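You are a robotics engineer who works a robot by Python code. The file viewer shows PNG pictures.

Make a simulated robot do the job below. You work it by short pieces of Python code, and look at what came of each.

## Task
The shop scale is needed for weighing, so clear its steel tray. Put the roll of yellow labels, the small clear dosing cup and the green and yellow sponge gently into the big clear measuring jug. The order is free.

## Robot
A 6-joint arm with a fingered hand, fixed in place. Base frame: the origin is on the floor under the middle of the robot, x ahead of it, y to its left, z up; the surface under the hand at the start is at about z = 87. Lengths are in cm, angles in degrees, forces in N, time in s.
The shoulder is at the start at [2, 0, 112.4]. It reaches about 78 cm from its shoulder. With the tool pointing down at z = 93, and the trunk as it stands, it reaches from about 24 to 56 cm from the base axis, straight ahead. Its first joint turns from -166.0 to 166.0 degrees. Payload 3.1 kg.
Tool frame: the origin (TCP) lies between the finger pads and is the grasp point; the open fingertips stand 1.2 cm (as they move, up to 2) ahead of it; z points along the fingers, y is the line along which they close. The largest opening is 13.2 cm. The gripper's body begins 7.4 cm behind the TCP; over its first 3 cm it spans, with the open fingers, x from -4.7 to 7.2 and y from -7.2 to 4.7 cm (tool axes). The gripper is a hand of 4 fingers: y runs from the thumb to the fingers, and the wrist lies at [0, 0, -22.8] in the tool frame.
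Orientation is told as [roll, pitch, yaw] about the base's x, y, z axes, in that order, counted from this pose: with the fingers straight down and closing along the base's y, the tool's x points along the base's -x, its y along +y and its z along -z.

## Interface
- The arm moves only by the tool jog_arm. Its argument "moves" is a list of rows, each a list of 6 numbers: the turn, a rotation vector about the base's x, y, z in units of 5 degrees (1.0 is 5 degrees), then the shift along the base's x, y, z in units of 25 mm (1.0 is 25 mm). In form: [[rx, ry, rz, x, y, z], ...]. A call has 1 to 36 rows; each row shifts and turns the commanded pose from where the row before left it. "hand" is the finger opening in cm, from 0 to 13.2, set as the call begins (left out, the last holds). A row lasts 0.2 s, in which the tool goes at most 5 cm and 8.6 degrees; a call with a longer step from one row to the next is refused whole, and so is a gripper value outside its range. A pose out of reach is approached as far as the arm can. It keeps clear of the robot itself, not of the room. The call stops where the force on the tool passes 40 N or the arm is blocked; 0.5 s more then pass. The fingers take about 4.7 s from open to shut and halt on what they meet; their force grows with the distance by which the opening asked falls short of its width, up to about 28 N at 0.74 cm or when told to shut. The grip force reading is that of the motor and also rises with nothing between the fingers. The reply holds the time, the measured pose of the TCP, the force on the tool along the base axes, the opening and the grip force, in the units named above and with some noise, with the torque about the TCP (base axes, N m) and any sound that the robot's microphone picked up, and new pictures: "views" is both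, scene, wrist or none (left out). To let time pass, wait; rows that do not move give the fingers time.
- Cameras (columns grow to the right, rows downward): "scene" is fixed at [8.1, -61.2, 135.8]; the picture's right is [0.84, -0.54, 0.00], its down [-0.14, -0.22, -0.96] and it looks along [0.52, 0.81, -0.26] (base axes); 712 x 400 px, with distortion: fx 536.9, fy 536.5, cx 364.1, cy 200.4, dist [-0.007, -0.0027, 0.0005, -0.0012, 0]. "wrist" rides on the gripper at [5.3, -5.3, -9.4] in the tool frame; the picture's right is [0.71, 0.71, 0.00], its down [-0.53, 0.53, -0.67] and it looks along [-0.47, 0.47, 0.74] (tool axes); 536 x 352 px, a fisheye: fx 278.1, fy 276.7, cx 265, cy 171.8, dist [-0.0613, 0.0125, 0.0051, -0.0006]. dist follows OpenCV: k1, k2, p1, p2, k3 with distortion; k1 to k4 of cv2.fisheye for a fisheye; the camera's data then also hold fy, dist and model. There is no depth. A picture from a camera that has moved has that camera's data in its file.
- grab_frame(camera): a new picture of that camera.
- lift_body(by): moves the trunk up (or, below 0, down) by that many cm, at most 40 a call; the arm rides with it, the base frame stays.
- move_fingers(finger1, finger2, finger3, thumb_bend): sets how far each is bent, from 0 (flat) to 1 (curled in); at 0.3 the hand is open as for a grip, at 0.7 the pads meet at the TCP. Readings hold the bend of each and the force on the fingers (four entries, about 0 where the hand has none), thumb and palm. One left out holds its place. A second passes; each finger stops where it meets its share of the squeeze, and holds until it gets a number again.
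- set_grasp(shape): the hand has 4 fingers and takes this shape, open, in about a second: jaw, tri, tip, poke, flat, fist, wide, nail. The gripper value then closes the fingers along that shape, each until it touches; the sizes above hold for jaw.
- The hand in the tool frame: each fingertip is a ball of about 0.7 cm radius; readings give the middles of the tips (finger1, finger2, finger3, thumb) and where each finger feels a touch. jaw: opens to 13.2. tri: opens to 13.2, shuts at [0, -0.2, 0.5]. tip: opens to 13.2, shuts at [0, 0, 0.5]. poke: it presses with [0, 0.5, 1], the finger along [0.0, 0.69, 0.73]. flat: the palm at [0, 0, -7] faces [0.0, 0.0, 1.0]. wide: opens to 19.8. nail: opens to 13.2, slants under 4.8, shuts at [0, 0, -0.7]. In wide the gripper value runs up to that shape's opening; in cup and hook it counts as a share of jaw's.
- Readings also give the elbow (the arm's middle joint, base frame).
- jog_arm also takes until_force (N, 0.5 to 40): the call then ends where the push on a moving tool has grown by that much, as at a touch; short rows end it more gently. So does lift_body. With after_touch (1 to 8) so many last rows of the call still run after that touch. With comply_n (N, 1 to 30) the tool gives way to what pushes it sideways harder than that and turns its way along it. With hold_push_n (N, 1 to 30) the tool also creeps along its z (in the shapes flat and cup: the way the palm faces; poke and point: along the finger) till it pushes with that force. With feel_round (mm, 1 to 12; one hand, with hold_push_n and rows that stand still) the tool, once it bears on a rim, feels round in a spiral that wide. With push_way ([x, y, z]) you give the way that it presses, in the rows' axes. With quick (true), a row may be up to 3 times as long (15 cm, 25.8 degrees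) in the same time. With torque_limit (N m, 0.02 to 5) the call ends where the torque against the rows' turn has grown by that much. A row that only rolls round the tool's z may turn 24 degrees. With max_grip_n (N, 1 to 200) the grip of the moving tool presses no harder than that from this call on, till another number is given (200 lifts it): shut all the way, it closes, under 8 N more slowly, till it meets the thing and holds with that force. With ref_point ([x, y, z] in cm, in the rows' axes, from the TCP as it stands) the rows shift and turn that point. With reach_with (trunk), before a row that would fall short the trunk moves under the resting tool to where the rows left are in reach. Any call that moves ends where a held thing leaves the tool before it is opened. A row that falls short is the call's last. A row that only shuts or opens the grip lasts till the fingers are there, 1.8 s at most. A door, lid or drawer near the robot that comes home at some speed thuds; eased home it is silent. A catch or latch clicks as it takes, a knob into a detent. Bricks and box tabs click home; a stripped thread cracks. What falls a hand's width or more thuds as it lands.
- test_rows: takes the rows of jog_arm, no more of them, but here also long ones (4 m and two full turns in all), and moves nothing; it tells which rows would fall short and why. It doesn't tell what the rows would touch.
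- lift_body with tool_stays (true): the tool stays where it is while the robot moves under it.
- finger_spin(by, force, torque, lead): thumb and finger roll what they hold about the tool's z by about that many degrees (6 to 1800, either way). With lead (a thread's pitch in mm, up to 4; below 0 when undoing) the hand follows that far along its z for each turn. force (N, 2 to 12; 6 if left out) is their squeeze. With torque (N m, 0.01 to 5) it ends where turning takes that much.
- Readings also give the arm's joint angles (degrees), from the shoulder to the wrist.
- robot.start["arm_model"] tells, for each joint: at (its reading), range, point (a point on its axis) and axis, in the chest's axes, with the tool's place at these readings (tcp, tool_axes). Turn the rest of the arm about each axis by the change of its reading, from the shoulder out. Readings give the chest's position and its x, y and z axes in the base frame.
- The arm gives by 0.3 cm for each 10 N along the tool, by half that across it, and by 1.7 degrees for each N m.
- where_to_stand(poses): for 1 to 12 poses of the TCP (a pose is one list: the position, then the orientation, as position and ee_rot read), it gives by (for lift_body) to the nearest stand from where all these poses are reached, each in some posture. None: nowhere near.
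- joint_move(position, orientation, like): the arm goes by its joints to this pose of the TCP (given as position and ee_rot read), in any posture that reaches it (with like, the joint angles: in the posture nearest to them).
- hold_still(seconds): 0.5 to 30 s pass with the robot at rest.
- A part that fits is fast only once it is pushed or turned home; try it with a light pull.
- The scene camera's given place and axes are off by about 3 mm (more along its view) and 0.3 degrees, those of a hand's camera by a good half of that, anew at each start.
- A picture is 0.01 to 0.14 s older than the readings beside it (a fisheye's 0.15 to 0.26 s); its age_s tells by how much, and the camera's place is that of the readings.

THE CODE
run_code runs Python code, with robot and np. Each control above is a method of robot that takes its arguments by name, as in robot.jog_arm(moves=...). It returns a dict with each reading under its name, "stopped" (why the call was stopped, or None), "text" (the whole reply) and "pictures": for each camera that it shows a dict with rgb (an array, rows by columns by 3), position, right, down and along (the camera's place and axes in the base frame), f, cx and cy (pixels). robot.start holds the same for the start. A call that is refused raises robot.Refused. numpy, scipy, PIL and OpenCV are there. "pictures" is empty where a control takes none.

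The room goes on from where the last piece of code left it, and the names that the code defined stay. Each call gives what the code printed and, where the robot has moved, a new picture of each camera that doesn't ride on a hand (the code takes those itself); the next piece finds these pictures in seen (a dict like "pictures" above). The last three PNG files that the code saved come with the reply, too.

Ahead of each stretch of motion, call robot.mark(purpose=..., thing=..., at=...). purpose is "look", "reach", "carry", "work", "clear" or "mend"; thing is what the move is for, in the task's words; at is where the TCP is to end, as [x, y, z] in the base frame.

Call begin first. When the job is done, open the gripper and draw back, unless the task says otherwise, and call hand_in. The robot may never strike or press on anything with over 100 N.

Request:
begin()

```text
The code runs in /workdir/runs/start0.
t: 0.0
position: [32.72, 22.83, 127.1]
ee_rot: [0.0, 0.0, 0.0]
force: [-0.6, -0.5, -0.6]
wrist_torque: [0.03, 0.0, -0.03]
finger_gap: 13.19
grasp_force: 0.1
shape: jaw
bend: [0.3, 0.3, 0.3, 0.3]
finger forces: [0.0, 0.0, 0.1, 0.0, 0.0, 0.1]
fingertips: [[7.25, -0.01, 0.54], [0.04, 7.17, 0.59], [-7.18, -0.04, 0.56], [0.02, -7.23, 0.5]]
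joint angles: [-36.5, 25.5, 0.0, 39.8, 0.0, 114.6, -53.5]
elbow: [14.0, 8.91, 135.75]
trunk travel left (down, up): [-24.8, 13.7]
chest position: [0.07, 0.15, 112.27]
chest axes: [[1.0, 0.0004, -0.0009], [-0.0004, 1.0, -0.0013], [0.0009, 0.0013, 1.0]]
at 0 s; pictures: scene
```

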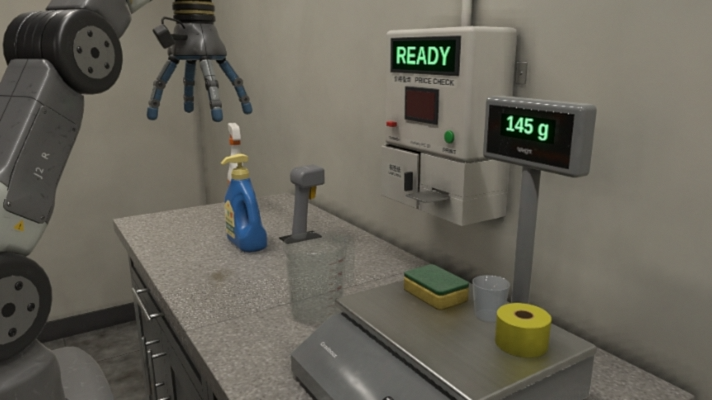

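```python
from PIL import Image
import cv2
print(robot.start.keys())
print(robot.start['arm_model'])
s=robot.grab_frame(camera='scene'); w=robot.grab_frame(camera='wrist')
print(s['text']); 
S=s['pictures']['scene']; W=w['pictures']['wrist']
print({k:v for k,v in S.items() if k!='rgb'});print({k:v for k,v in W.items() if k!='rgb'})
Image.fromarray(S['rgb']).resize((1424,800),Image.LANCZOS).save('s.png')
Image.fromarray(S['rgb'][200:400,260:620]).resize((1440,800),Image.LANCZOS).save('s2.png')
Image.fromarray(W['rgb']).resize((1072,704),Image.LANCZOS).save('w.png')
```

```text
dict_keys(['stopped', 'text', 't', 'position', 'ee_rot', 'force', 'wrist_torque', 'finger_gap', 'grasp_force', 'shape', 'bend', 'finger forces', 'fingertips', 'joint angles', 'elbow', 'trunk travel left (down, up)', 'chest position', 'chest axes', 'pictures', 'arm_model'])
{'at': [-36.53, 25.54, 0.0, 39.8, 0.01, 114.64, -53.5], 'range': [[-164.0, 164.0], [-84.0, 118.0], [0.0, 0.0], [2.0, 147.0], [-164.0, 164.0], [-115.0, 115.0], [-172.0, 172.0]], 'point': [[1.91, -0.13, -15.04], [1.9, -0.15, 0.07], [4.75, 1.96, 7.51], [13.83, 8.68, 23.43], [19.01, 12.51, 30.1], [32.43, 22.45, 37.8], [32.44, 22.46, 30.8]], 'axis': [[0.0009, 0.0013, -1.0], [-0.5953, 0.8035, 0.0005], [0.0, 0.0, 0.0], [-0.5953, 0.8035, 0.0005], [0.7299, 0.5404, 0.4186], [-0.5953, 0.8035, 0.0006], [0.0011, 0.0016, -1.0]], 'slides': [False, False, False, False, False, False, False], 'tcp': [32.45, 22.48, 15.01], 'tool_axes': [[-1.0, -0.0006, -0.0011], [-0.0006, 1.0, 0.0016], [0.0011, 0.0016, -1.0]]}
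taken
{'position': array([  8.1, -61.2, 135.8]), 'right': array([ 0.8419, -0.5396,  0.    ]), 'down': array([-0.1417, -0.221 , -0.9649]), 'along': array([ 0.5207,  0.8124, -0.2625]), 'f': 536.9, 'cx': 364.1, 'cy': 200.4, 'fy': 536.5, 'dist': array([-0.007 , -0.0027,  0.0005, -0.0012,  0.    ]), 'model': 'radial', 'age_s': 0.072}
{'position': array([ 27.32,  17.64, 136.58]), 'right': array([-0.7083,  0.7059,  0.0018]), 'down': array([0.5262, 0.5262, 0.668 ]), 'along': array([ 0.4706,  0.474 , -0.7442]), 'f': 278.1, 'cx': 265.0, 'cy': 171.8, 'fy': 276.7, 'dist': array([-0.0613,  0.0125,  0.0051, -0.0006]), 'model': 'fisheye', 'age_s': 0.235}
at 0 s; pictures: s.png, s2.png, w.png
```

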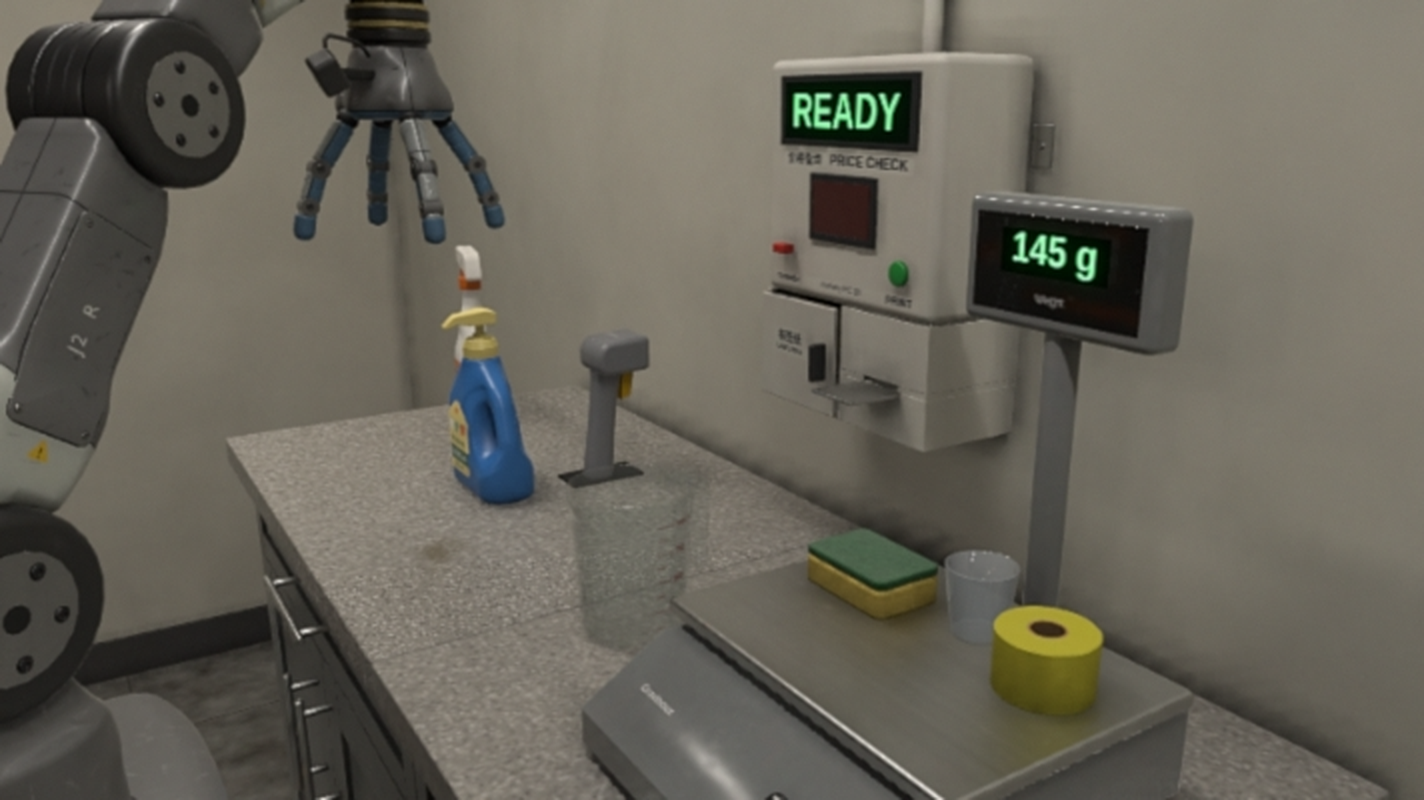

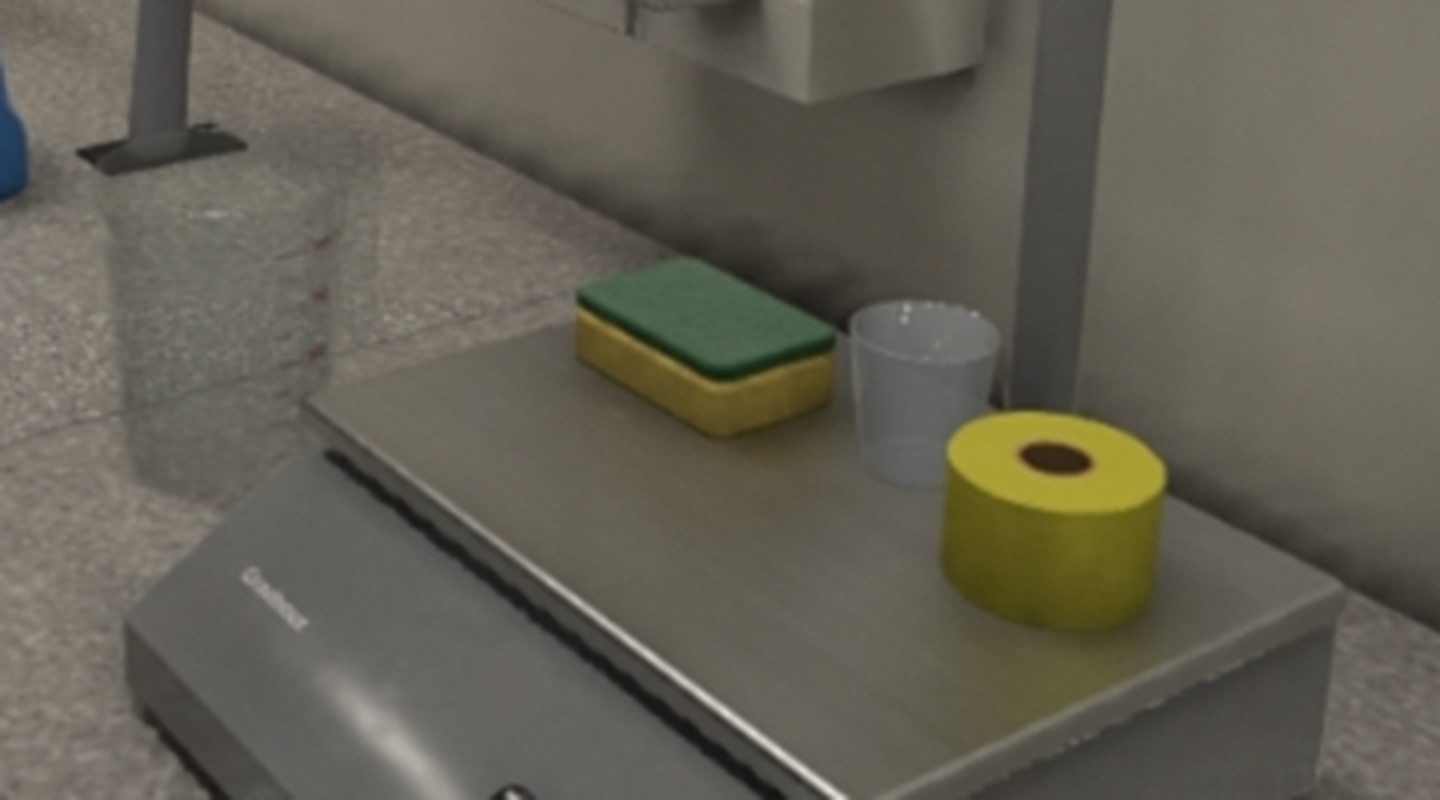

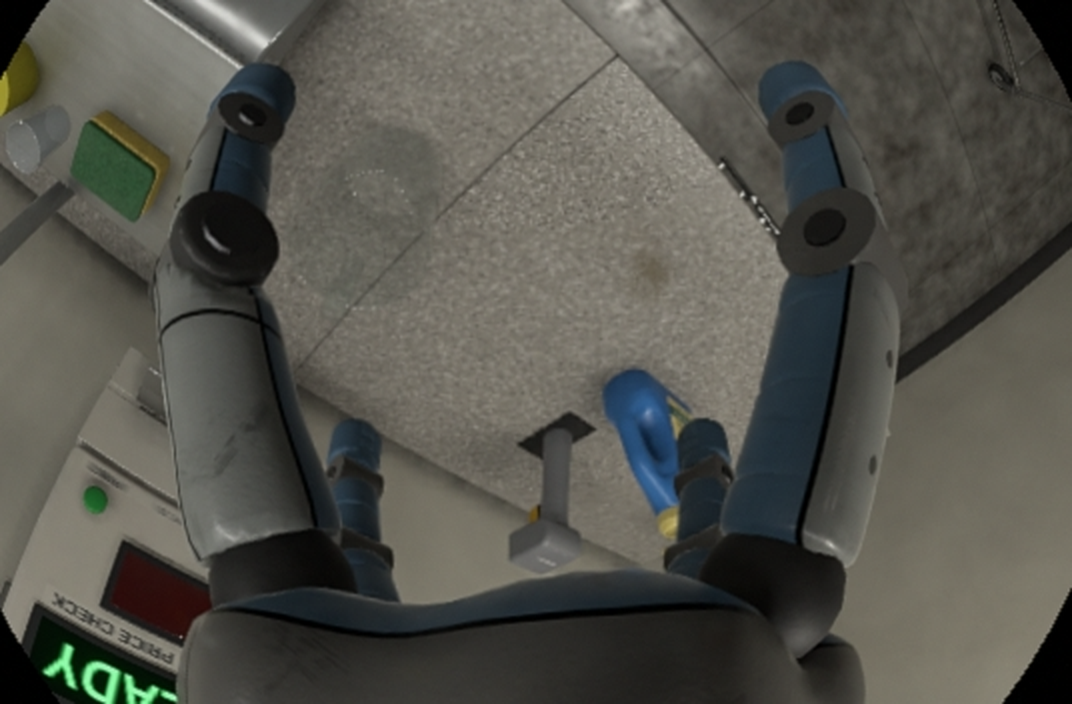

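```python
def avg(cam,n=12):
    P=[robot.grab_frame(camera=cam)['pictures'][cam] for _ in range(n)]
    d=dict(P[-1]); d['rgb']=np.mean([p['rgb'].astype(float) for p in P],0)
    for k in ['position','right','down','along']:
        d[k]=np.mean([p[k] for p in P],0)
    return d
def Kmat(c): return np.array([[c['f'],0,c['cx']],[0,c['fy'],c['cy']],[0,0,1]])
def Rm(c): return np.array([c['right'],c['down'],c['along']])
def ray(c,uv):
    p=np.array(uv,float).reshape(1,1,2)
    if c['model']=='fisheye': n=cv2.fisheye.undistortPoints(p,Kmat(c),np.array(c['dist'],float))
    else: n=cv2.undistortPoints(p,Kmat(c),np.array(c['dist'],float))
    d=Rm(c).T@np.array([n[0,0,0],n[0,0,1],1]); return d/np.linalg.norm(d)
def proj(c,X):
    X=np.array(X,float).reshape(-1,3); P=(X-c['position'])@Rm(c).T
    if c['model']=='fisheye':
        r=np.hypot(P[:,0],P[:,1]); th=np.arctan2(r,P[:,2]); k=c['dist']
        td=th*(1+k[0]*th**2+k[1]*th**4+k[2]*th**6+k[3]*th**8)
        return np.c_[c['f']*td*P[:,0]/r+c['cx'],c['fy']*td*P[:,1]/r+c['cy']]
    return cv2.projectPoints(P,np.zeros(3),np.zeros(3),Kmat(c),np.array(c['dist'],float))[0].reshape(-1,2)
def onz(c,uv,z):
    d=ray(c,uv); return c['position']+d*(z-c['position'][2])/d[2]
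def tri(*obs):
    A=np.zeros((3,3));b=np.zeros(3)
    for c,uv in obs:
        d=ray(c,uv);M=np.eye(3)-np.outer(d,d);A+=M;b+=M@c['position']
    X=np.linalg.solve(A,b)
    return X,[np.round(proj(c,X)[0]-uv,1) for c,uv in obs]
def crop(c,box,sc,name,lines=[],gain=None,grid=10):
    x0,y0,x1,y1=box
    im=c['rgb'][y0:y1,x0:x1].astype(np.float32)
    if gain:
        lo,hi=np.percentile(im,gain);im=(im-lo)/(hi-lo)*255
    im=np.clip(cv2.resize(im,None,fx=sc,fy=sc,interpolation=cv2.INTER_CUBIC),0,255).astype(np.uint8).copy()
    T=lambda p:((np.array(p)-[x0,y0]+.5)*sc-.5)
    if grid:
        for x in range((x0//grid+1)*grid,x1,grid):
            u=int(T([x,0])[0]);cv2.line(im,(u,0),(u,8),(255,255,0),1);cv2.putText(im,str(x),(u-12,20),0,.38,(255,255,0),1)
            for y in range((y0//grid+1)*grid,y1,grid):
                v=int(T([0,y])[1]);cv2.circle(im,(u,v),1,(0,255,255),-1)
        for y in range((y0//grid+1)*grid,y1,grid):
            v=int(T([0,y])[1]);cv2.line(im,(0,v),(8,v),(255,255,0),1);cv2.putText(im,str(y),(10,v+4),0,.38,(255,255,0),1)
    for L in lines:
        p=T(proj(c,L));cv2.polylines(im,[np.round(p*16).astype(np.int32)],False,(255,0,0),1,cv2.LINE_AA,4)
    Image.fromarray(im).save(name)
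S0=avg('scene');W0=avg('wrist')
crop(S0,(390,250,570,370),8,'a.png')
crop(S0,(265,215,385,340),8,'b.png',gain=(3,99.5))
crop(W0,(0,0,240,180),6,'c.png')
```

```text
at 0 s; pictures: a.png, b.png, c.png
```

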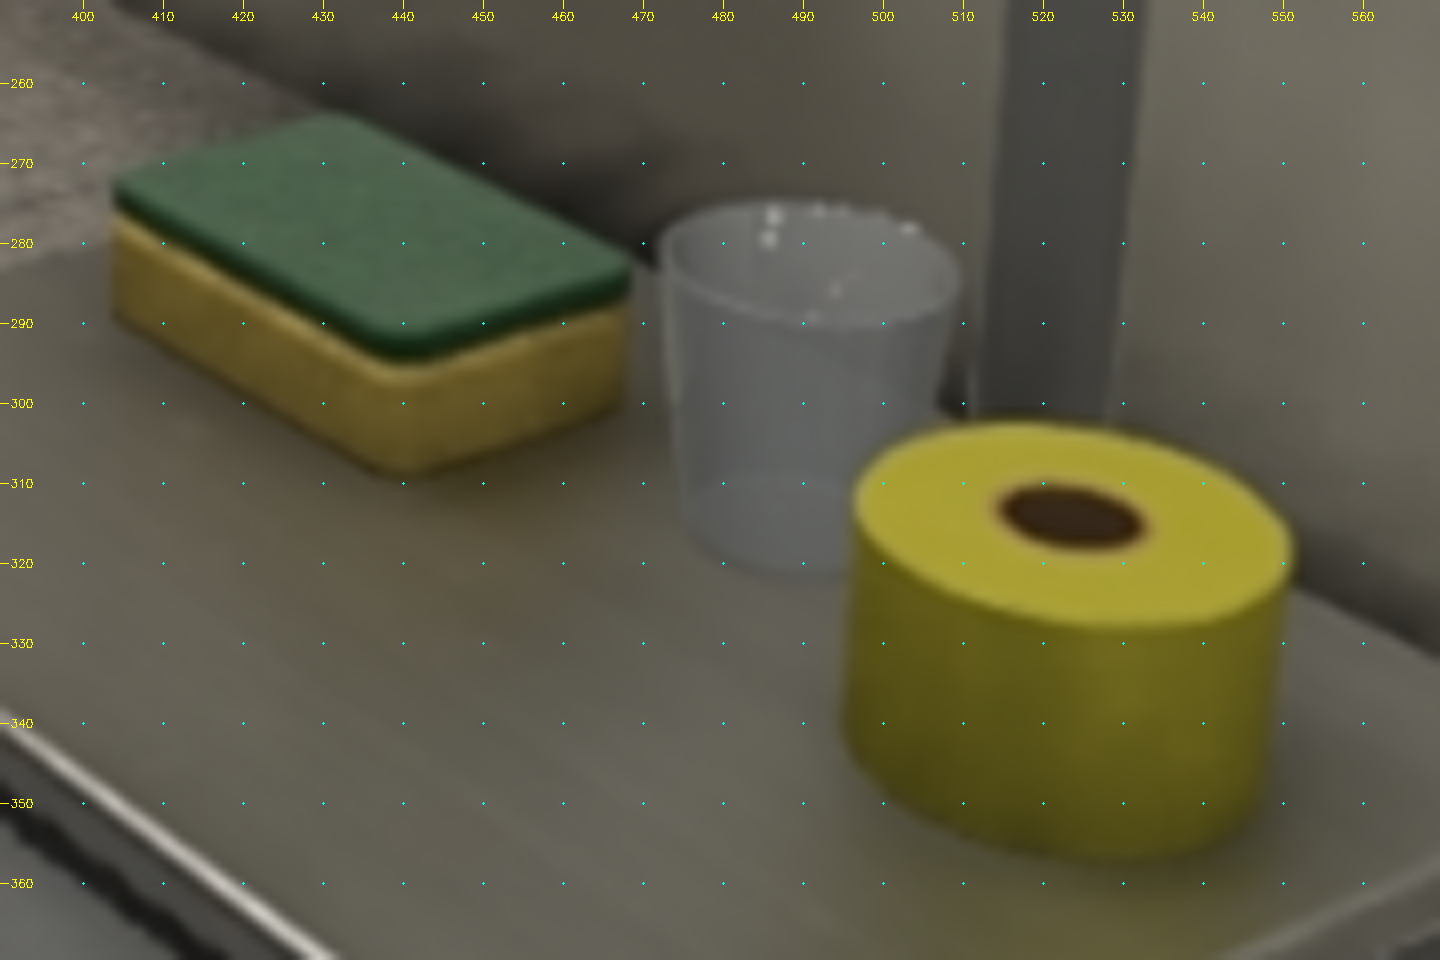

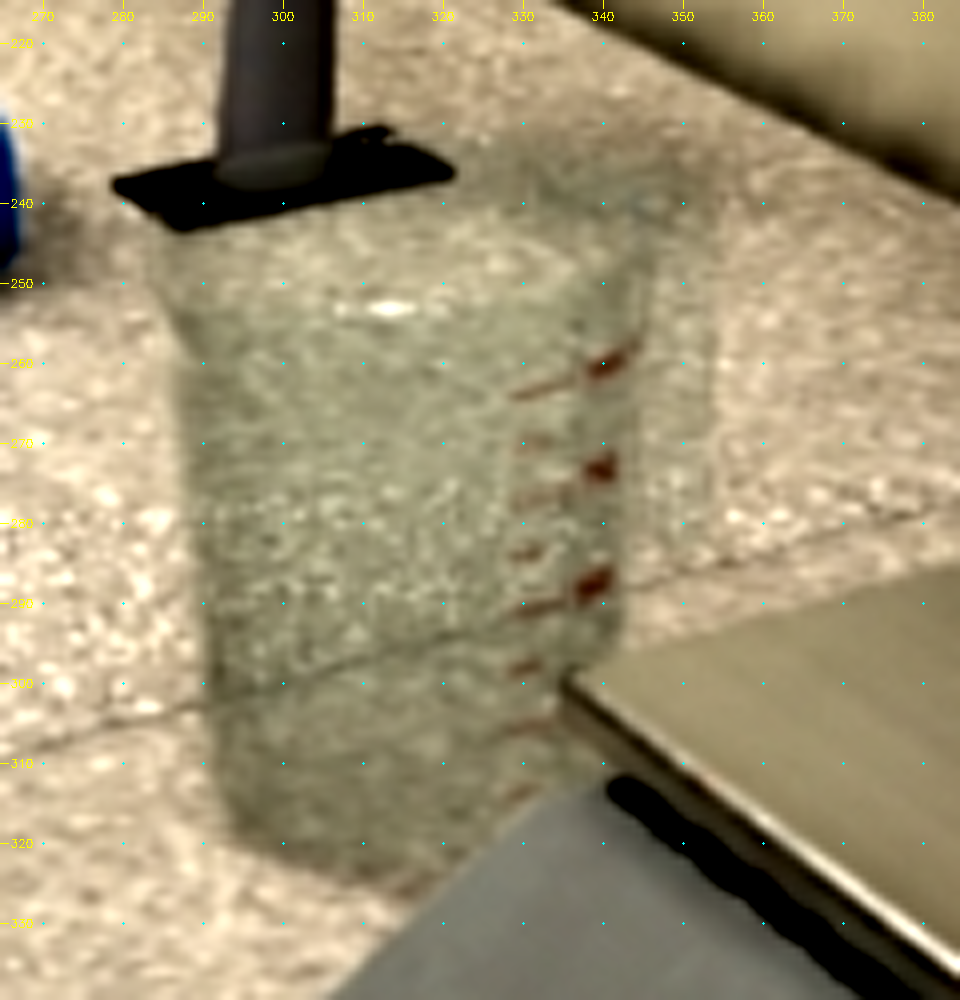

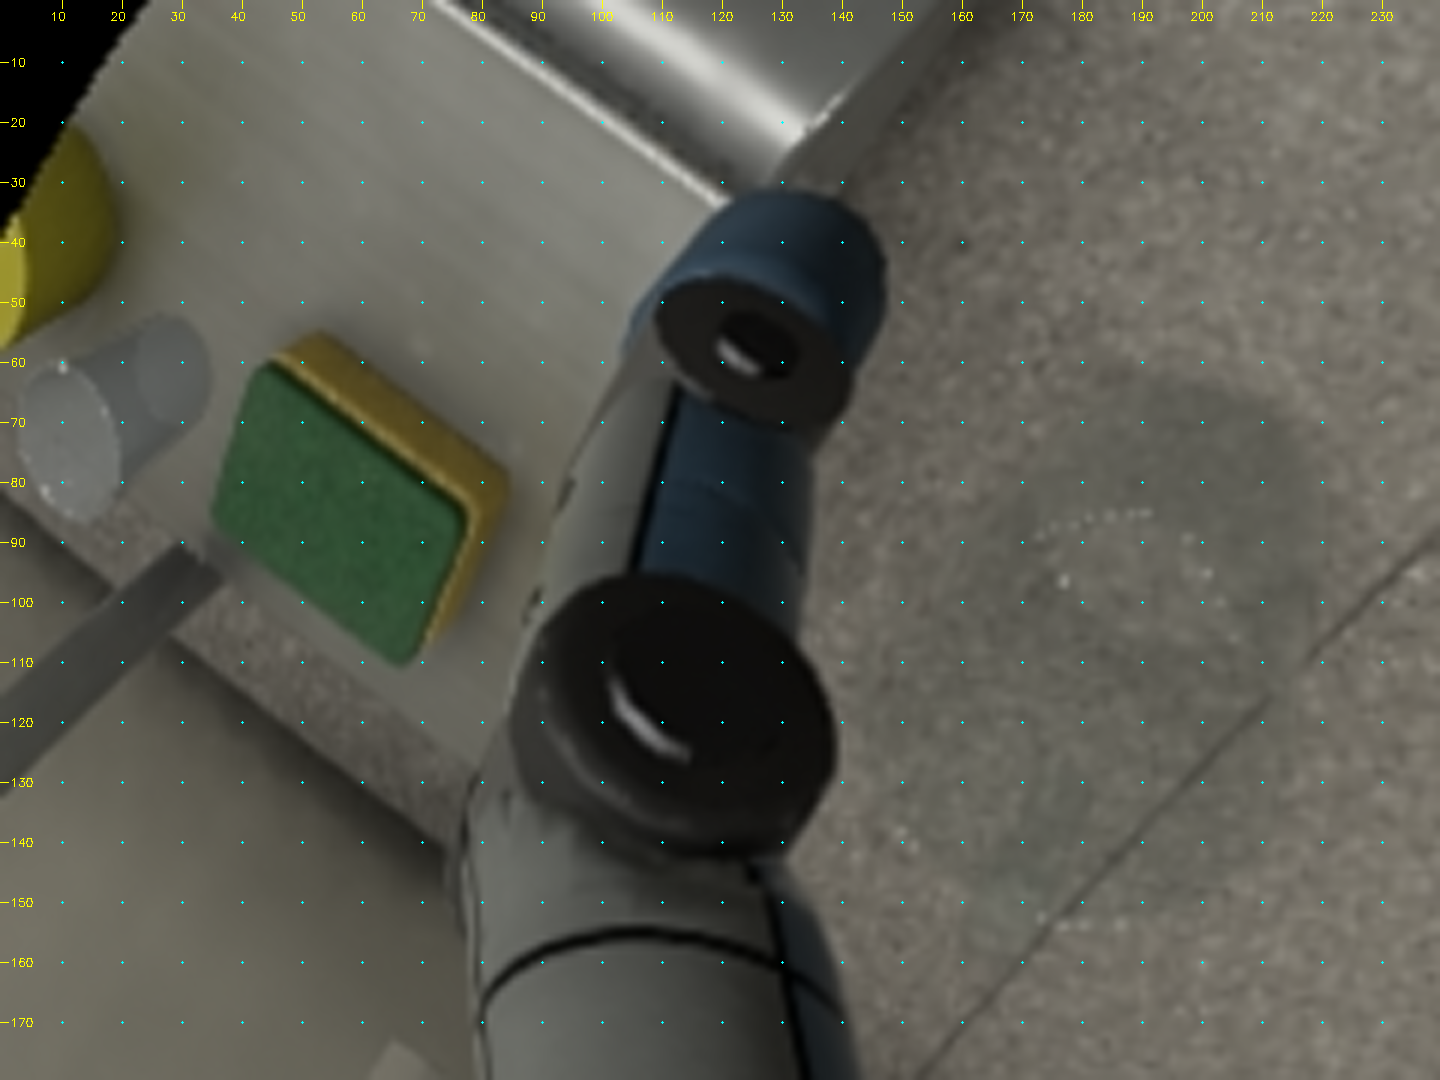

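```python
np.set_printoptions(precision=2,suppress=True)
for n,a,b in [('sp--',(440,292),(43,59.5)),('sp+-',(469.5,282),(34,87)),('sp-+',(402.5,272),(78,85)),('sp++',(431.5,262.5),(67.5,112)),
 ('spb--',(439.5,310),(53,54)),('spb-+',(402.5,289),(85.5,79)),('cuptop',(491,282.5),(11,73)),('cupbot',(489.5,315.5),(28,61)),
 ('plate1',(278.5,237.5),(297.5,214.5)),('plate2',(287,243.7),(285,205.5)),('plate3',(322,236.3),(259,222.5)),('green',(449,136.5),(47.5,249.5)),('seam',(186,329),(309,28.5))]:
    print(n,*tri((S0,a),(W0,b)))
crop(W0,(125,45,245,175),8,'c.png',gain=(15,99.5))
crop(S0,(470,85,610,200),8,'a.png')
```

```text
sp-- [ 58.43  -4.04 100.78] [array([-0.3,  0.3]), array([-0.3,  0.3])]
sp+- [ 64.67  -3.99 101.03] [array([ 0.2, -0.3]), array([ 0.2, -0.2])]
sp-+ [ 58.12   5.15 100.86] [array([-0.4,  0.4]), array([-0.4,  0.4])]
sp++ [ 64.49   5.34 101.12] [array([-0.3,  0.3]), array([-0.3,  0.3])]
spb-- [58.58 -3.96 97.72] [array([-0.2,  0.1]), array([-0.1,  0.2])]
spb-+ [58.32  5.12 97.89] [array([ 0.3, -0.3]), array([ 0.3, -0.3])]
cuptop [ 63.57  -9.47 103.17] [array([-0.2,  0.2]), array([-0.1,  0.2])]
cupbot [63.61 -9.59 97.83] [array([-0.1,  0.1]), array([-0.1,  0.1])]
plate1 [62.38 65.7  88.55] [array([ 0.5, -0.3]), array([ 0.4, -0.4])]
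plate2 [62.48 60.64 88.29] [array([ 0.4, -0.2]), array([ 0.3, -0.3])]
plate3 [72.89 61.05 88.19] [array([-0.,  0.]), array([-0.1,  0. ])]
green [ 75.46  14.51 120.82] [array([-0.3,  0.9]), array([-0.4,  0.8])]
seam [28.57 30.24 87.65] [array([ 1.3, -0.2]), array([ 1.1, -0.6])]
at 0 s; pictures: c.png, a.png
```

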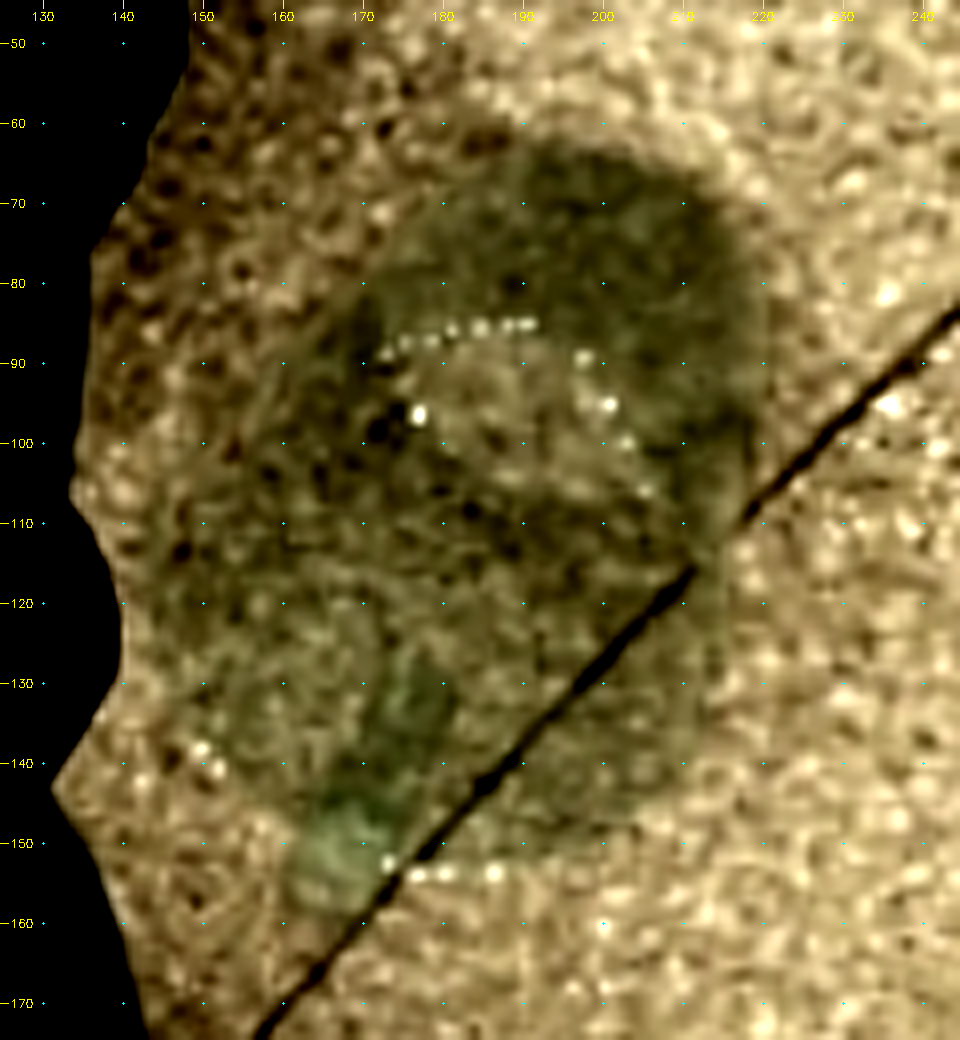

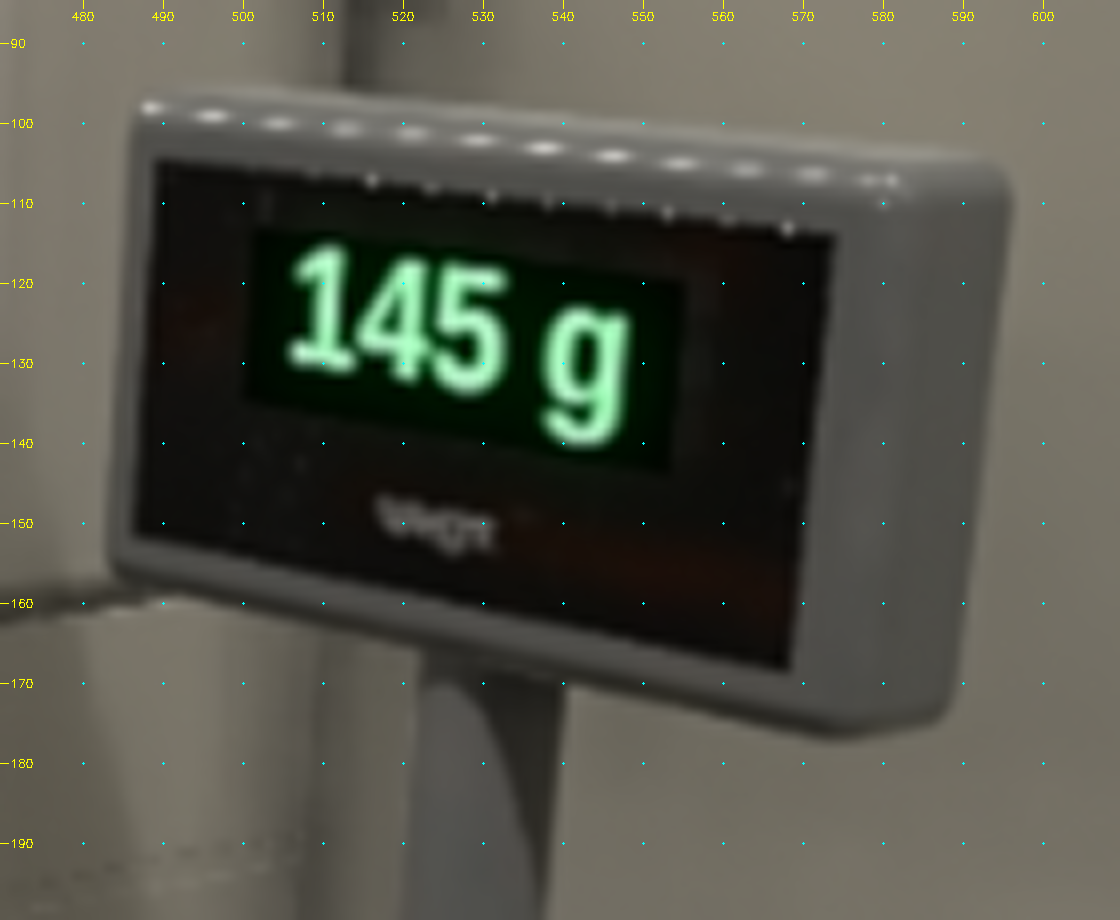

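```python
from scipy.optimize import least_squares
def circ(x,y,z,r,n=241):
    t=np.linspace(0,2*np.pi,n);return np.c_[x+r*np.cos(t),y+r*np.sin(t),np.full(n,z)]
def cres(c,pts,x,y,z,r):
    P=proj(c,circ(x,y,z,r)).astype(np.float32)
    return [cv2.pointPolygonTest(P.reshape(-1,1,2),(float(p[0]),float(p[1])),True) for p in pts]
def hres(c,pts,X):
    H=cv2.convexHull(proj(c,X).astype(np.float32))
    return [cv2.pointPolygonTest(H,(float(p[0]),float(p[1])),True) for p in pts]
def f(p):
    x,y,z0,z1,r0,r1=p
    X=np.r_[circ(x,y,z0,r0),circ(x,y,z1,r1)]
    return np.r_[cres(W0,[(173,88),(149,139),(177,154.5),(186,154.5),(143,115),(214.5,128),(205,145)],x,y,z1,r1),
      hres(W0,[(195,62.5),(210,67),(219,85),(180,69),(160,89),(218,105)],X),
      cres(S0,[(313,253.5),(346.5,245),(330,252)],x,y,z1,r1),
      hres(S0,[(287,270),(289.5,295),(292,314),(300,322),(314,326),(342.5,290),(345,260)],X),(z0-87.5)*2]
r=least_squares(f,[48,16,87.5,103,5,6],diff_step=1e-3);print(r.x,r.fun);J=r.x
def f(p):
    x,y,z1,r0=p
    X=np.r_[circ(x,y,97.8,r0),circ(x,y,z1,r0)]
    return np.r_[cres(S0,[(496.3,312),(517,302.4),(551.3,318),(530,328),(510,324.3),(540,307.2)],x,y,z1,r0),
      hres(S0,[(494.7,340),(530,357.3),(510,353.8),(545,352),(549,335)],X),hres(W0,[(19.5,35),(15,49),(13,22)],X)]
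r=least_squares(f,[60,-18,102,3],diff_step=1e-3);print(r.x,r.fun);RO=r.x
def f(p):
    x,y,z1,r0,r1=p
    X=np.r_[circ(x,y,97.8,r0),circ(x,y,z1,r1)]
    return np.r_[cres(S0,[(472,280),(488,274.5),(510,284),(495,290.5)],x,y,z1,r1),
      hres(S0,[(475,315),(490,322),(473.3,300),(507,298)],X),hres(W0,[(35,63),(27,52),(12,86.5),(2.5,70),(25,77)],X)]
r=least_squares(f,[63.6,-9.5,103,2,2.5],diff_step=1e-3);print(r.x,r.fun);CU=r.x
L=[circ(J[0],J[1],J[2],J[4]),circ(J[0],J[1],J[3],J[5])]
crop(W0,(125,45,245,175),6,'c.png',L,gain=(15,99.5));crop(S0,(265,215,385,340),6,'b.png',L,gain=(3,99.5))
for n,uv in [('tray-+',(335.5,299.5)),('tray+-',(595.5,346)),('tray--',(474,402)),('back',(551,322.5)),('left',(400,281.5))]: print(n,onz(S0,uv,97.8))
# post
for v in (300,250,180):
    u=np.interp(v,[180,255,300],[530,523.7,519.7]);d=ray(S0,(u,v))
    for x in (68,69,70,71,72):
        X=S0['position']+d*(x-8.1)/d[0];print(v,X,proj(W0,X))
```

```text
[ 51.51  23.27  87.33 102.08   4.61   5.91] [-0.31 -1.16 -1.19 -0.85  1.03  0.72  1.23 -0.    0.43  1.13 -0.2   0.62
 -0.12 -0.42 -0.69 -0.55 -0.17 -1.08 -1.19  0.45 -0.73  0.7   0.76 -0.34]
[ 61.63 -17.49 101.96   3.57] [ 0.12 -0.41 -0.09 -0.37 -0.38 -0.36  0.45 -0.91 -0.56  0.29  0.59 -0.8
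 -0.22  1.21]
[ 63.58  -9.44 103.21   2.02   2.78] [ 0.16 -0.44  0.06 -0.21  0.02 -0.15 -0.2  -0.12  0.02  0.19  0.03  0.26
  0.2 ]
tray-+ [46.88  7.81 97.8 ]
tray+- [ 69.36 -23.64  97.8 ]
tray-- [ 46.99 -23.63  97.8 ]
back [ 69.71 -16.01  97.8 ]
left [59.8   7.93 97.8 ]
300 [ 68.   -11.37  99.98] [[12.05 78.45]]
300 [ 69.   -10.53  99.38] [[15.44 82.76]]
300 [70.   -9.7  98.78] [[18.78 86.96]]
300 [71.   -8.87 98.18] [[22.07 91.04]]
300 [72.   -8.04 97.59] [[25.32 95.02]]
250 [ 68.   -11.41 108.04] [[-14.22  98.94]]
250 [ 69.   -10.58 107.57] [[-10.49 103.71]]
250 [ 70.    -9.75 107.11] [[ -6.81 108.36]]
250 [ 71.    -8.92 106.65] [[ -3.17 112.87]]
250 [ 72.    -8.09 106.18] [[  0.43 117.25]]
180 [ 68.   -11.42 118.62] [[-52.61 134.11]]
180 [ 69.   -10.59 118.33] [[-48.29 139.57]]
180 [ 70.    -9.76 118.04] [[-44.   144.88]]
180 [ 71.    -8.93 117.75] [[-39.76 150.02]]
180 [ 72.    -8.1  117.47] [[-35.56 155.  ]]
at 0 s; pictures: c.png, b.png
```

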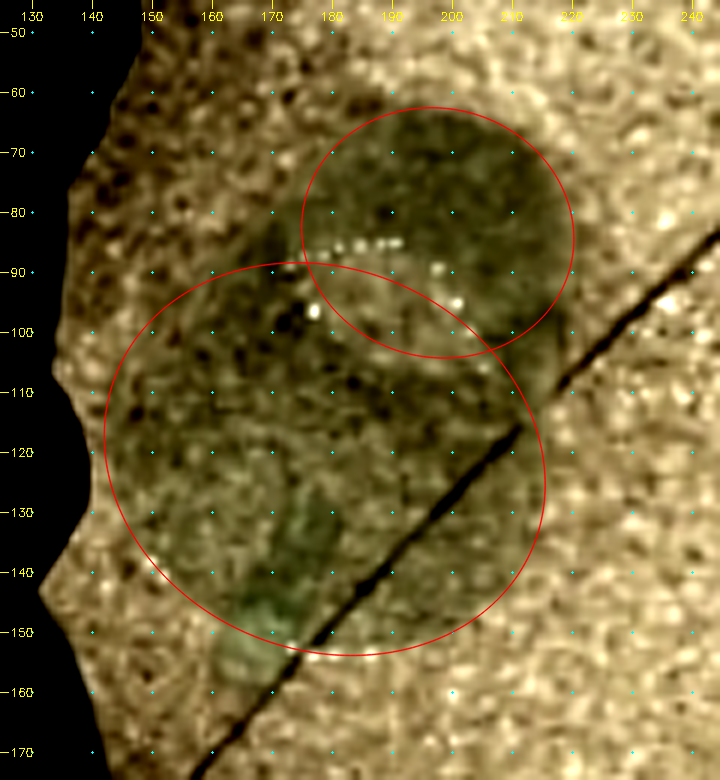

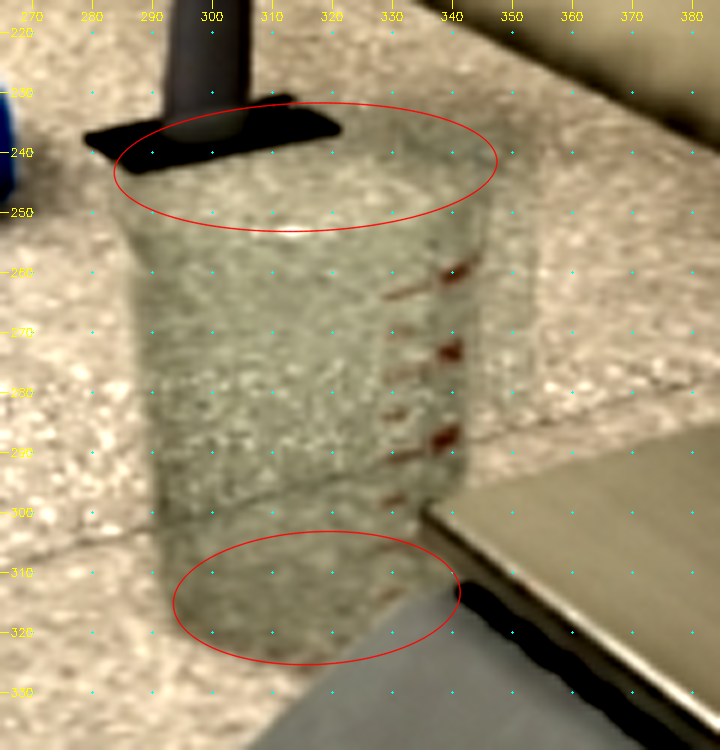

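```python
S0=avg('scene',40);W0=avg('wrist',40)
def chroma(c,s=0.8):
    im=cv2.GaussianBlur(c['rgb'].astype(np.float32),(0,0),s)+1
    g=np.log(im[...,1]/im[...,0])+0.3*np.log(im[...,2]/im[...,0])
    d=dict(c);d['rgb']=np.repeat(g[...,None],3,2);return d
crop(chroma(W0),(125,45,245,175),7,'c.png',gain=(2,88));crop(chroma(S0),(265,215,385,340),7,'b.png',gain=(2,88))
crop(S0,(130,0,280,130),7,'a.png',gain=(0.5,99.5))
```

```text
at 0 s; pictures: c.png, b.png, a.png
```

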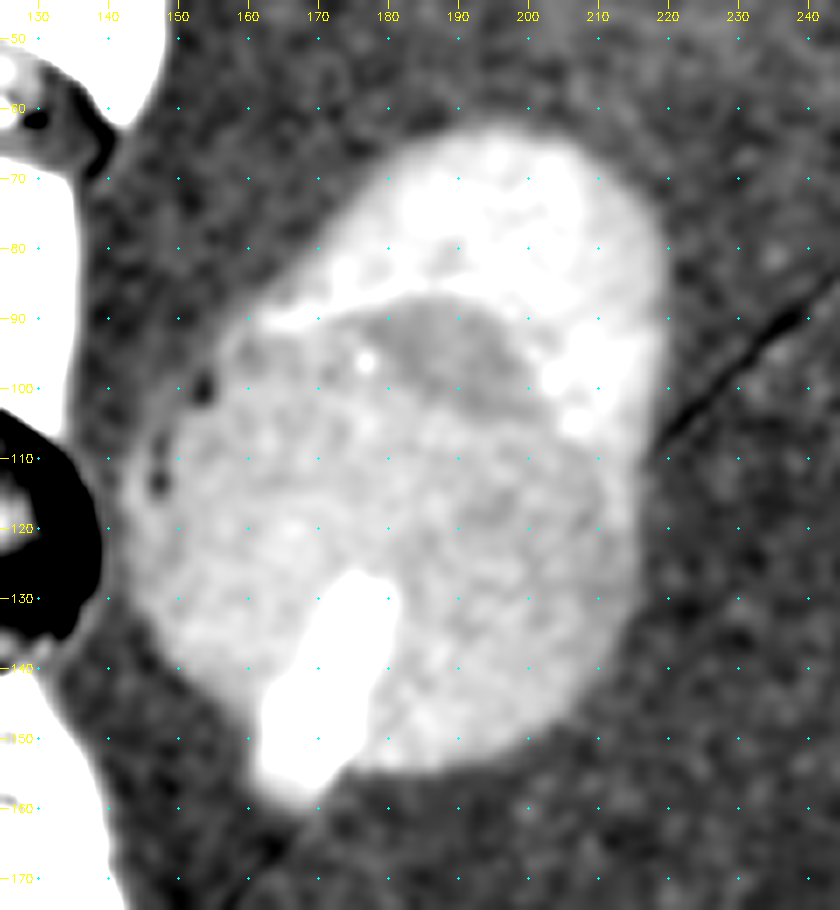

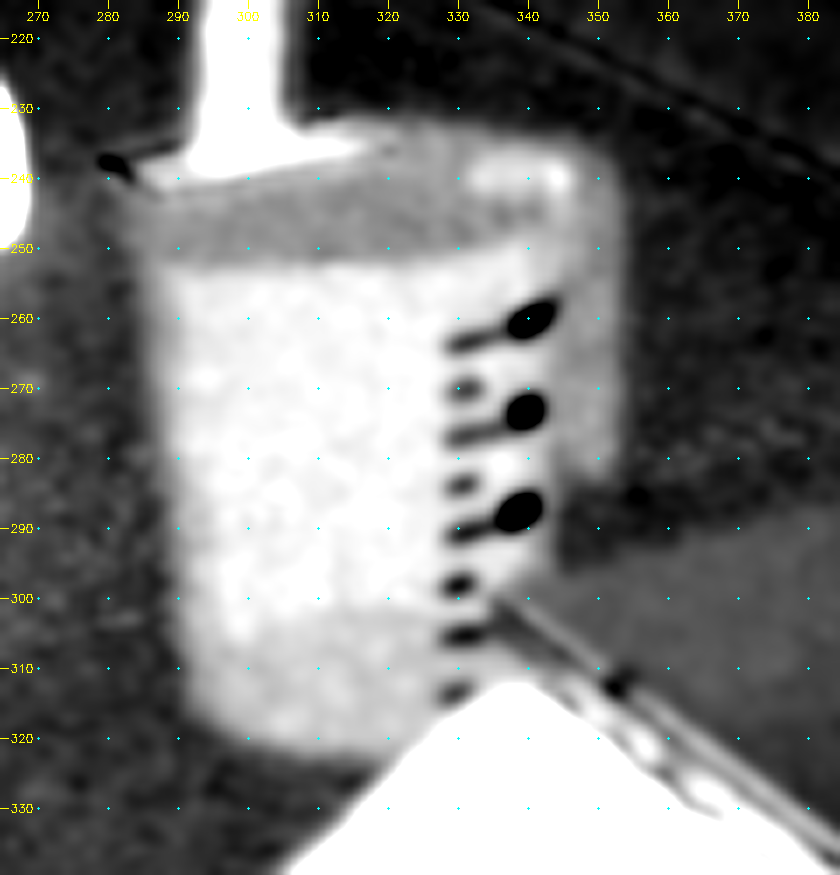

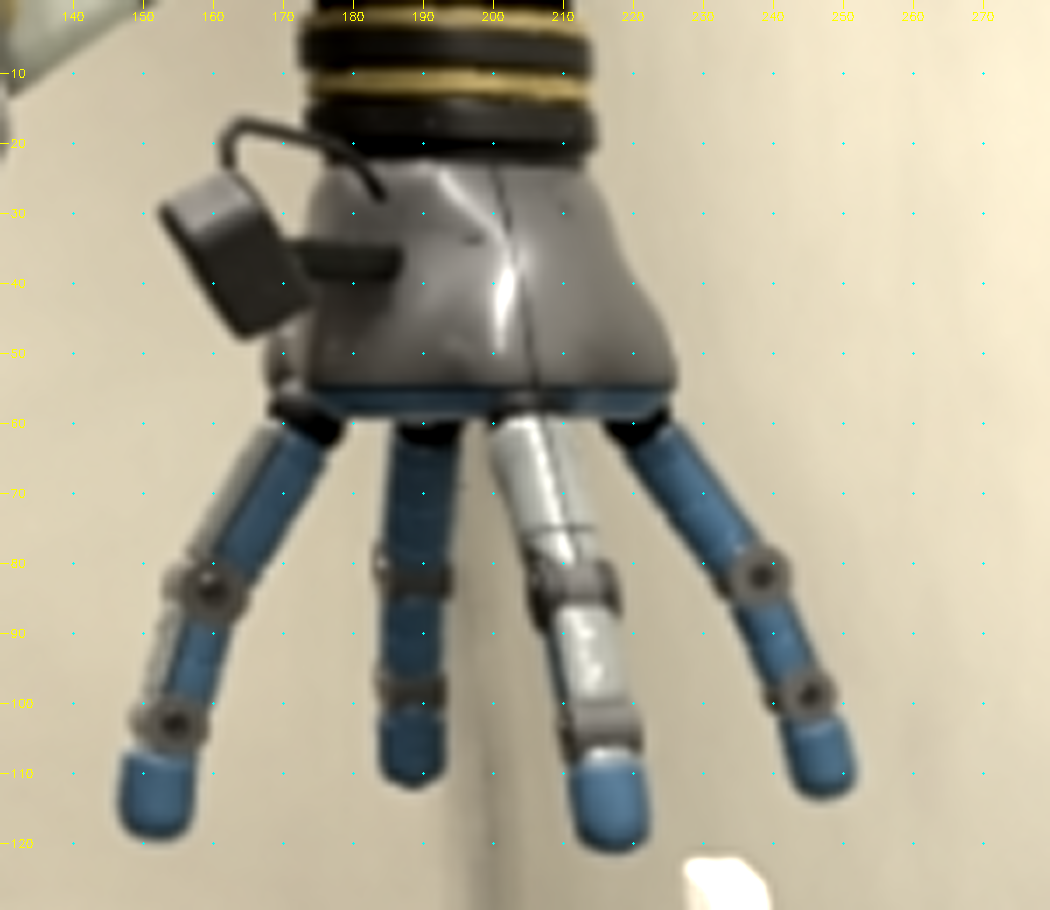

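```python
def f(p):
    x,y,z0,z1,r0,r1=p
    X=np.r_[circ(x,y,z0,r0),circ(x,y,z1,r1)]
    return np.r_[cres(W0,[(141.5,118),(144,131),(150,140),(180,155),(195,153),(206,146),(213,135)],x,y,z1,r1),
      hres(W0,[(196,62),(210,66.5),(220.5,82),(179,68),(158,89),(218.5,102),(169,78)],X),
      cres(S0,[(312,252.7),(320,231),(330,251.5)],x,y,z1,r1),
      hres(S0,[(287,275),(289,295),(291,313),(300,321.5),(314,323.5),(343.3,290)],X),cres(S0,[(316,301.5)],x,y,z0+.3,r0)]
r=least_squares(f,J,diff_step=1e-3);print(r.x,r.fun);J=r.x
print('handle',onz(W0,(166.5,158),101),'spout',onz(W0,(191,86),102))
P0=np.array(robot.start['position']);R0=np.diag([-1.,1,-1])
for t in robot.start['fingertips']: print(proj(S0,P0+R0@t))
print('cam',proj(S0,P0+R0@[5.3,-5.3,-9.4]))
def onplane(c,uv,p,n):
    d=ray(c,uv);n=np.array(n,float);return c['position']+d*((p-c['position'])@n)/(d@n)
for uv in [(164.5,48),(152.5,29.5),(174,43),(162,24),(163,17)]:
    print(uv,R0@(onplane(S0,uv,P0,[1,-1,0])-P0),R0@(onplane(S0,uv,P0+[.8,-.8,0],[1,-1,0])-P0))
for uv in [(174,58),(158.5,84),(153,102.5),(152,114),(221,58),(237.5,82),(244,99),(246.5,108.5),(226,53),(214.5,15),(173,15)]:
    print(uv,R0@(onplane(S0,uv,P0,[0,1,0])-P0))
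for x in (69.5,70,70.5):
    print([onplane(S0,uv,np.array([x,0,0]),[1,0,0]) for uv in [(486,97),(483,157),(575,177),(582,106)]])
print([onplane(S0,uv,np.array([75.5,0,0]),[1,0,0]) for uv in [(461,225),(475,30),(383,195)]])
```

```text
[ 51.43  23.2   87.66 102.25   4.77   5.99] [ 0.57 -0.2  -0.26 -0.81 -0.56  0.23  0.89  0.24  0.53  0.04 -0.57  0.21
  0.23 -0.2  -0.15  0.1  -0.6  -0.1  -0.75 -1.13  0.3   0.83  0.35  1.34]
handle [ 59.59  25.98 101.  ] spout [ 45.12  21.14 102.  ]
[[157.27 118.97]]
[[192.67 112.33]]
[[249.9 113.5]]
[[220.67 120.39]]
cam [[173.52  49.38]]
(164.5, 48) [ 6.83 -6.83 -9.56] [ 7.31 -8.91 -9.54]
(152.5, 29.5) [  8.49  -8.49 -11.83] [  8.93 -10.53 -11.75]
(174, 43) [  5.11  -5.11 -10.25] [  5.63  -7.23 -10.21]
(162, 24) [  6.88  -6.88 -12.62] [  7.36  -8.96 -12.51]
(163, 17) [  6.6   -6.6  -13.52] [  7.09  -8.69 -13.39]
(174, 58) [ 4.04  0.   -8.22]
(158.5, 84) [ 6.58  0.   -4.53]
(153, 102.5) [ 7.61  0.   -1.9 ]
(152, 114) [ 7.92  0.   -0.23]
(221, 58) [-3.03  0.   -8.19]
(237.5, 82) [-5.43 -0.   -4.5 ]
(244, 99) [-6.34  0.   -1.8 ]
(246.5, 108.5) [-6.67  0.   -0.27]
(226, 53) [-3.87  0.   -8.94]
(214.5, 15) [ -2.47   0.   -14.48]
(173, 15) [  3.64   0.   -14.26]
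[array([ 69.5 ,  -0.4 , 129.47]), array([ 69.5 ,  -0.5 , 120.06]), array([ 69.5 , -17.6 , 120.05]), array([ 69.5 , -17.55, 129.43])]
[array([ 70.  ,   0.09, 129.42]), array([ 70.  ,  -0.01, 119.93]), array([ 70.  , -17.25, 119.92]), array([ 70.  , -17.19, 129.38])]
[array([ 70.5 ,   0.59, 129.37]), array([ 70.5 ,   0.49, 119.8 ]), array([ 70.5 , -16.89, 119.79]), array([ 70.5 , -16.83, 129.33])]
[array([ 75.5 ,  10.1 , 104.77]), array([ 75.5 ,   9.01, 139.86]), array([ 75.5 ,  35.99, 104.92])]
at 0 s; pictures: none, as the robot has not moved
```

```python
from scipy.spatial.transform import Rotation as Rot
def ball(c,X,r):
    d=X-c['position'];d/=np.linalg.norm(d);a=np.cross(d,[0.3,0.1,1]);a/=np.linalg.norm(a);b=np.cross(d,a)
    t=np.linspace(0,2*np.pi,60);return X+r*(np.outer(np.cos(t),a)+np.outer(np.sin(t),b))
print(W0['position'],Rm(W0))
tips0=np.array([[7.22,0,.55],[0,7.22,.55],[-7.22,0,.55],[0,-7.22,.55]])
TW=[P0+R0@t for t in tips0]
crop(W0,(90,15,440,250),4,'c.png',[ball(W0,X,.7) for X in TW],gain=(0.5,99.5),grid=20)
crop(S0,(135,85,265,130),10,'a.png',[ball(S0,X,.7) for X in TW],gain=(0.5,99.5))
print(proj(W0,TW),proj(S0,TW))
```

```text
[ 27.32  17.64 136.58] [[-0.71  0.71  0.  ]
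 [ 0.53  0.53  0.67]
 [ 0.47  0.47 -0.74]]
[[390.96  46.67]
 [347.19 216.23]
 [176.87 216.05]
 [131.47  47.73]] [[157.47 119.02]
 [192.81 112.05]
 [250.04 113.41]
 [220.8  120.72]]
at 0 s; pictures: c.png, a.png
```

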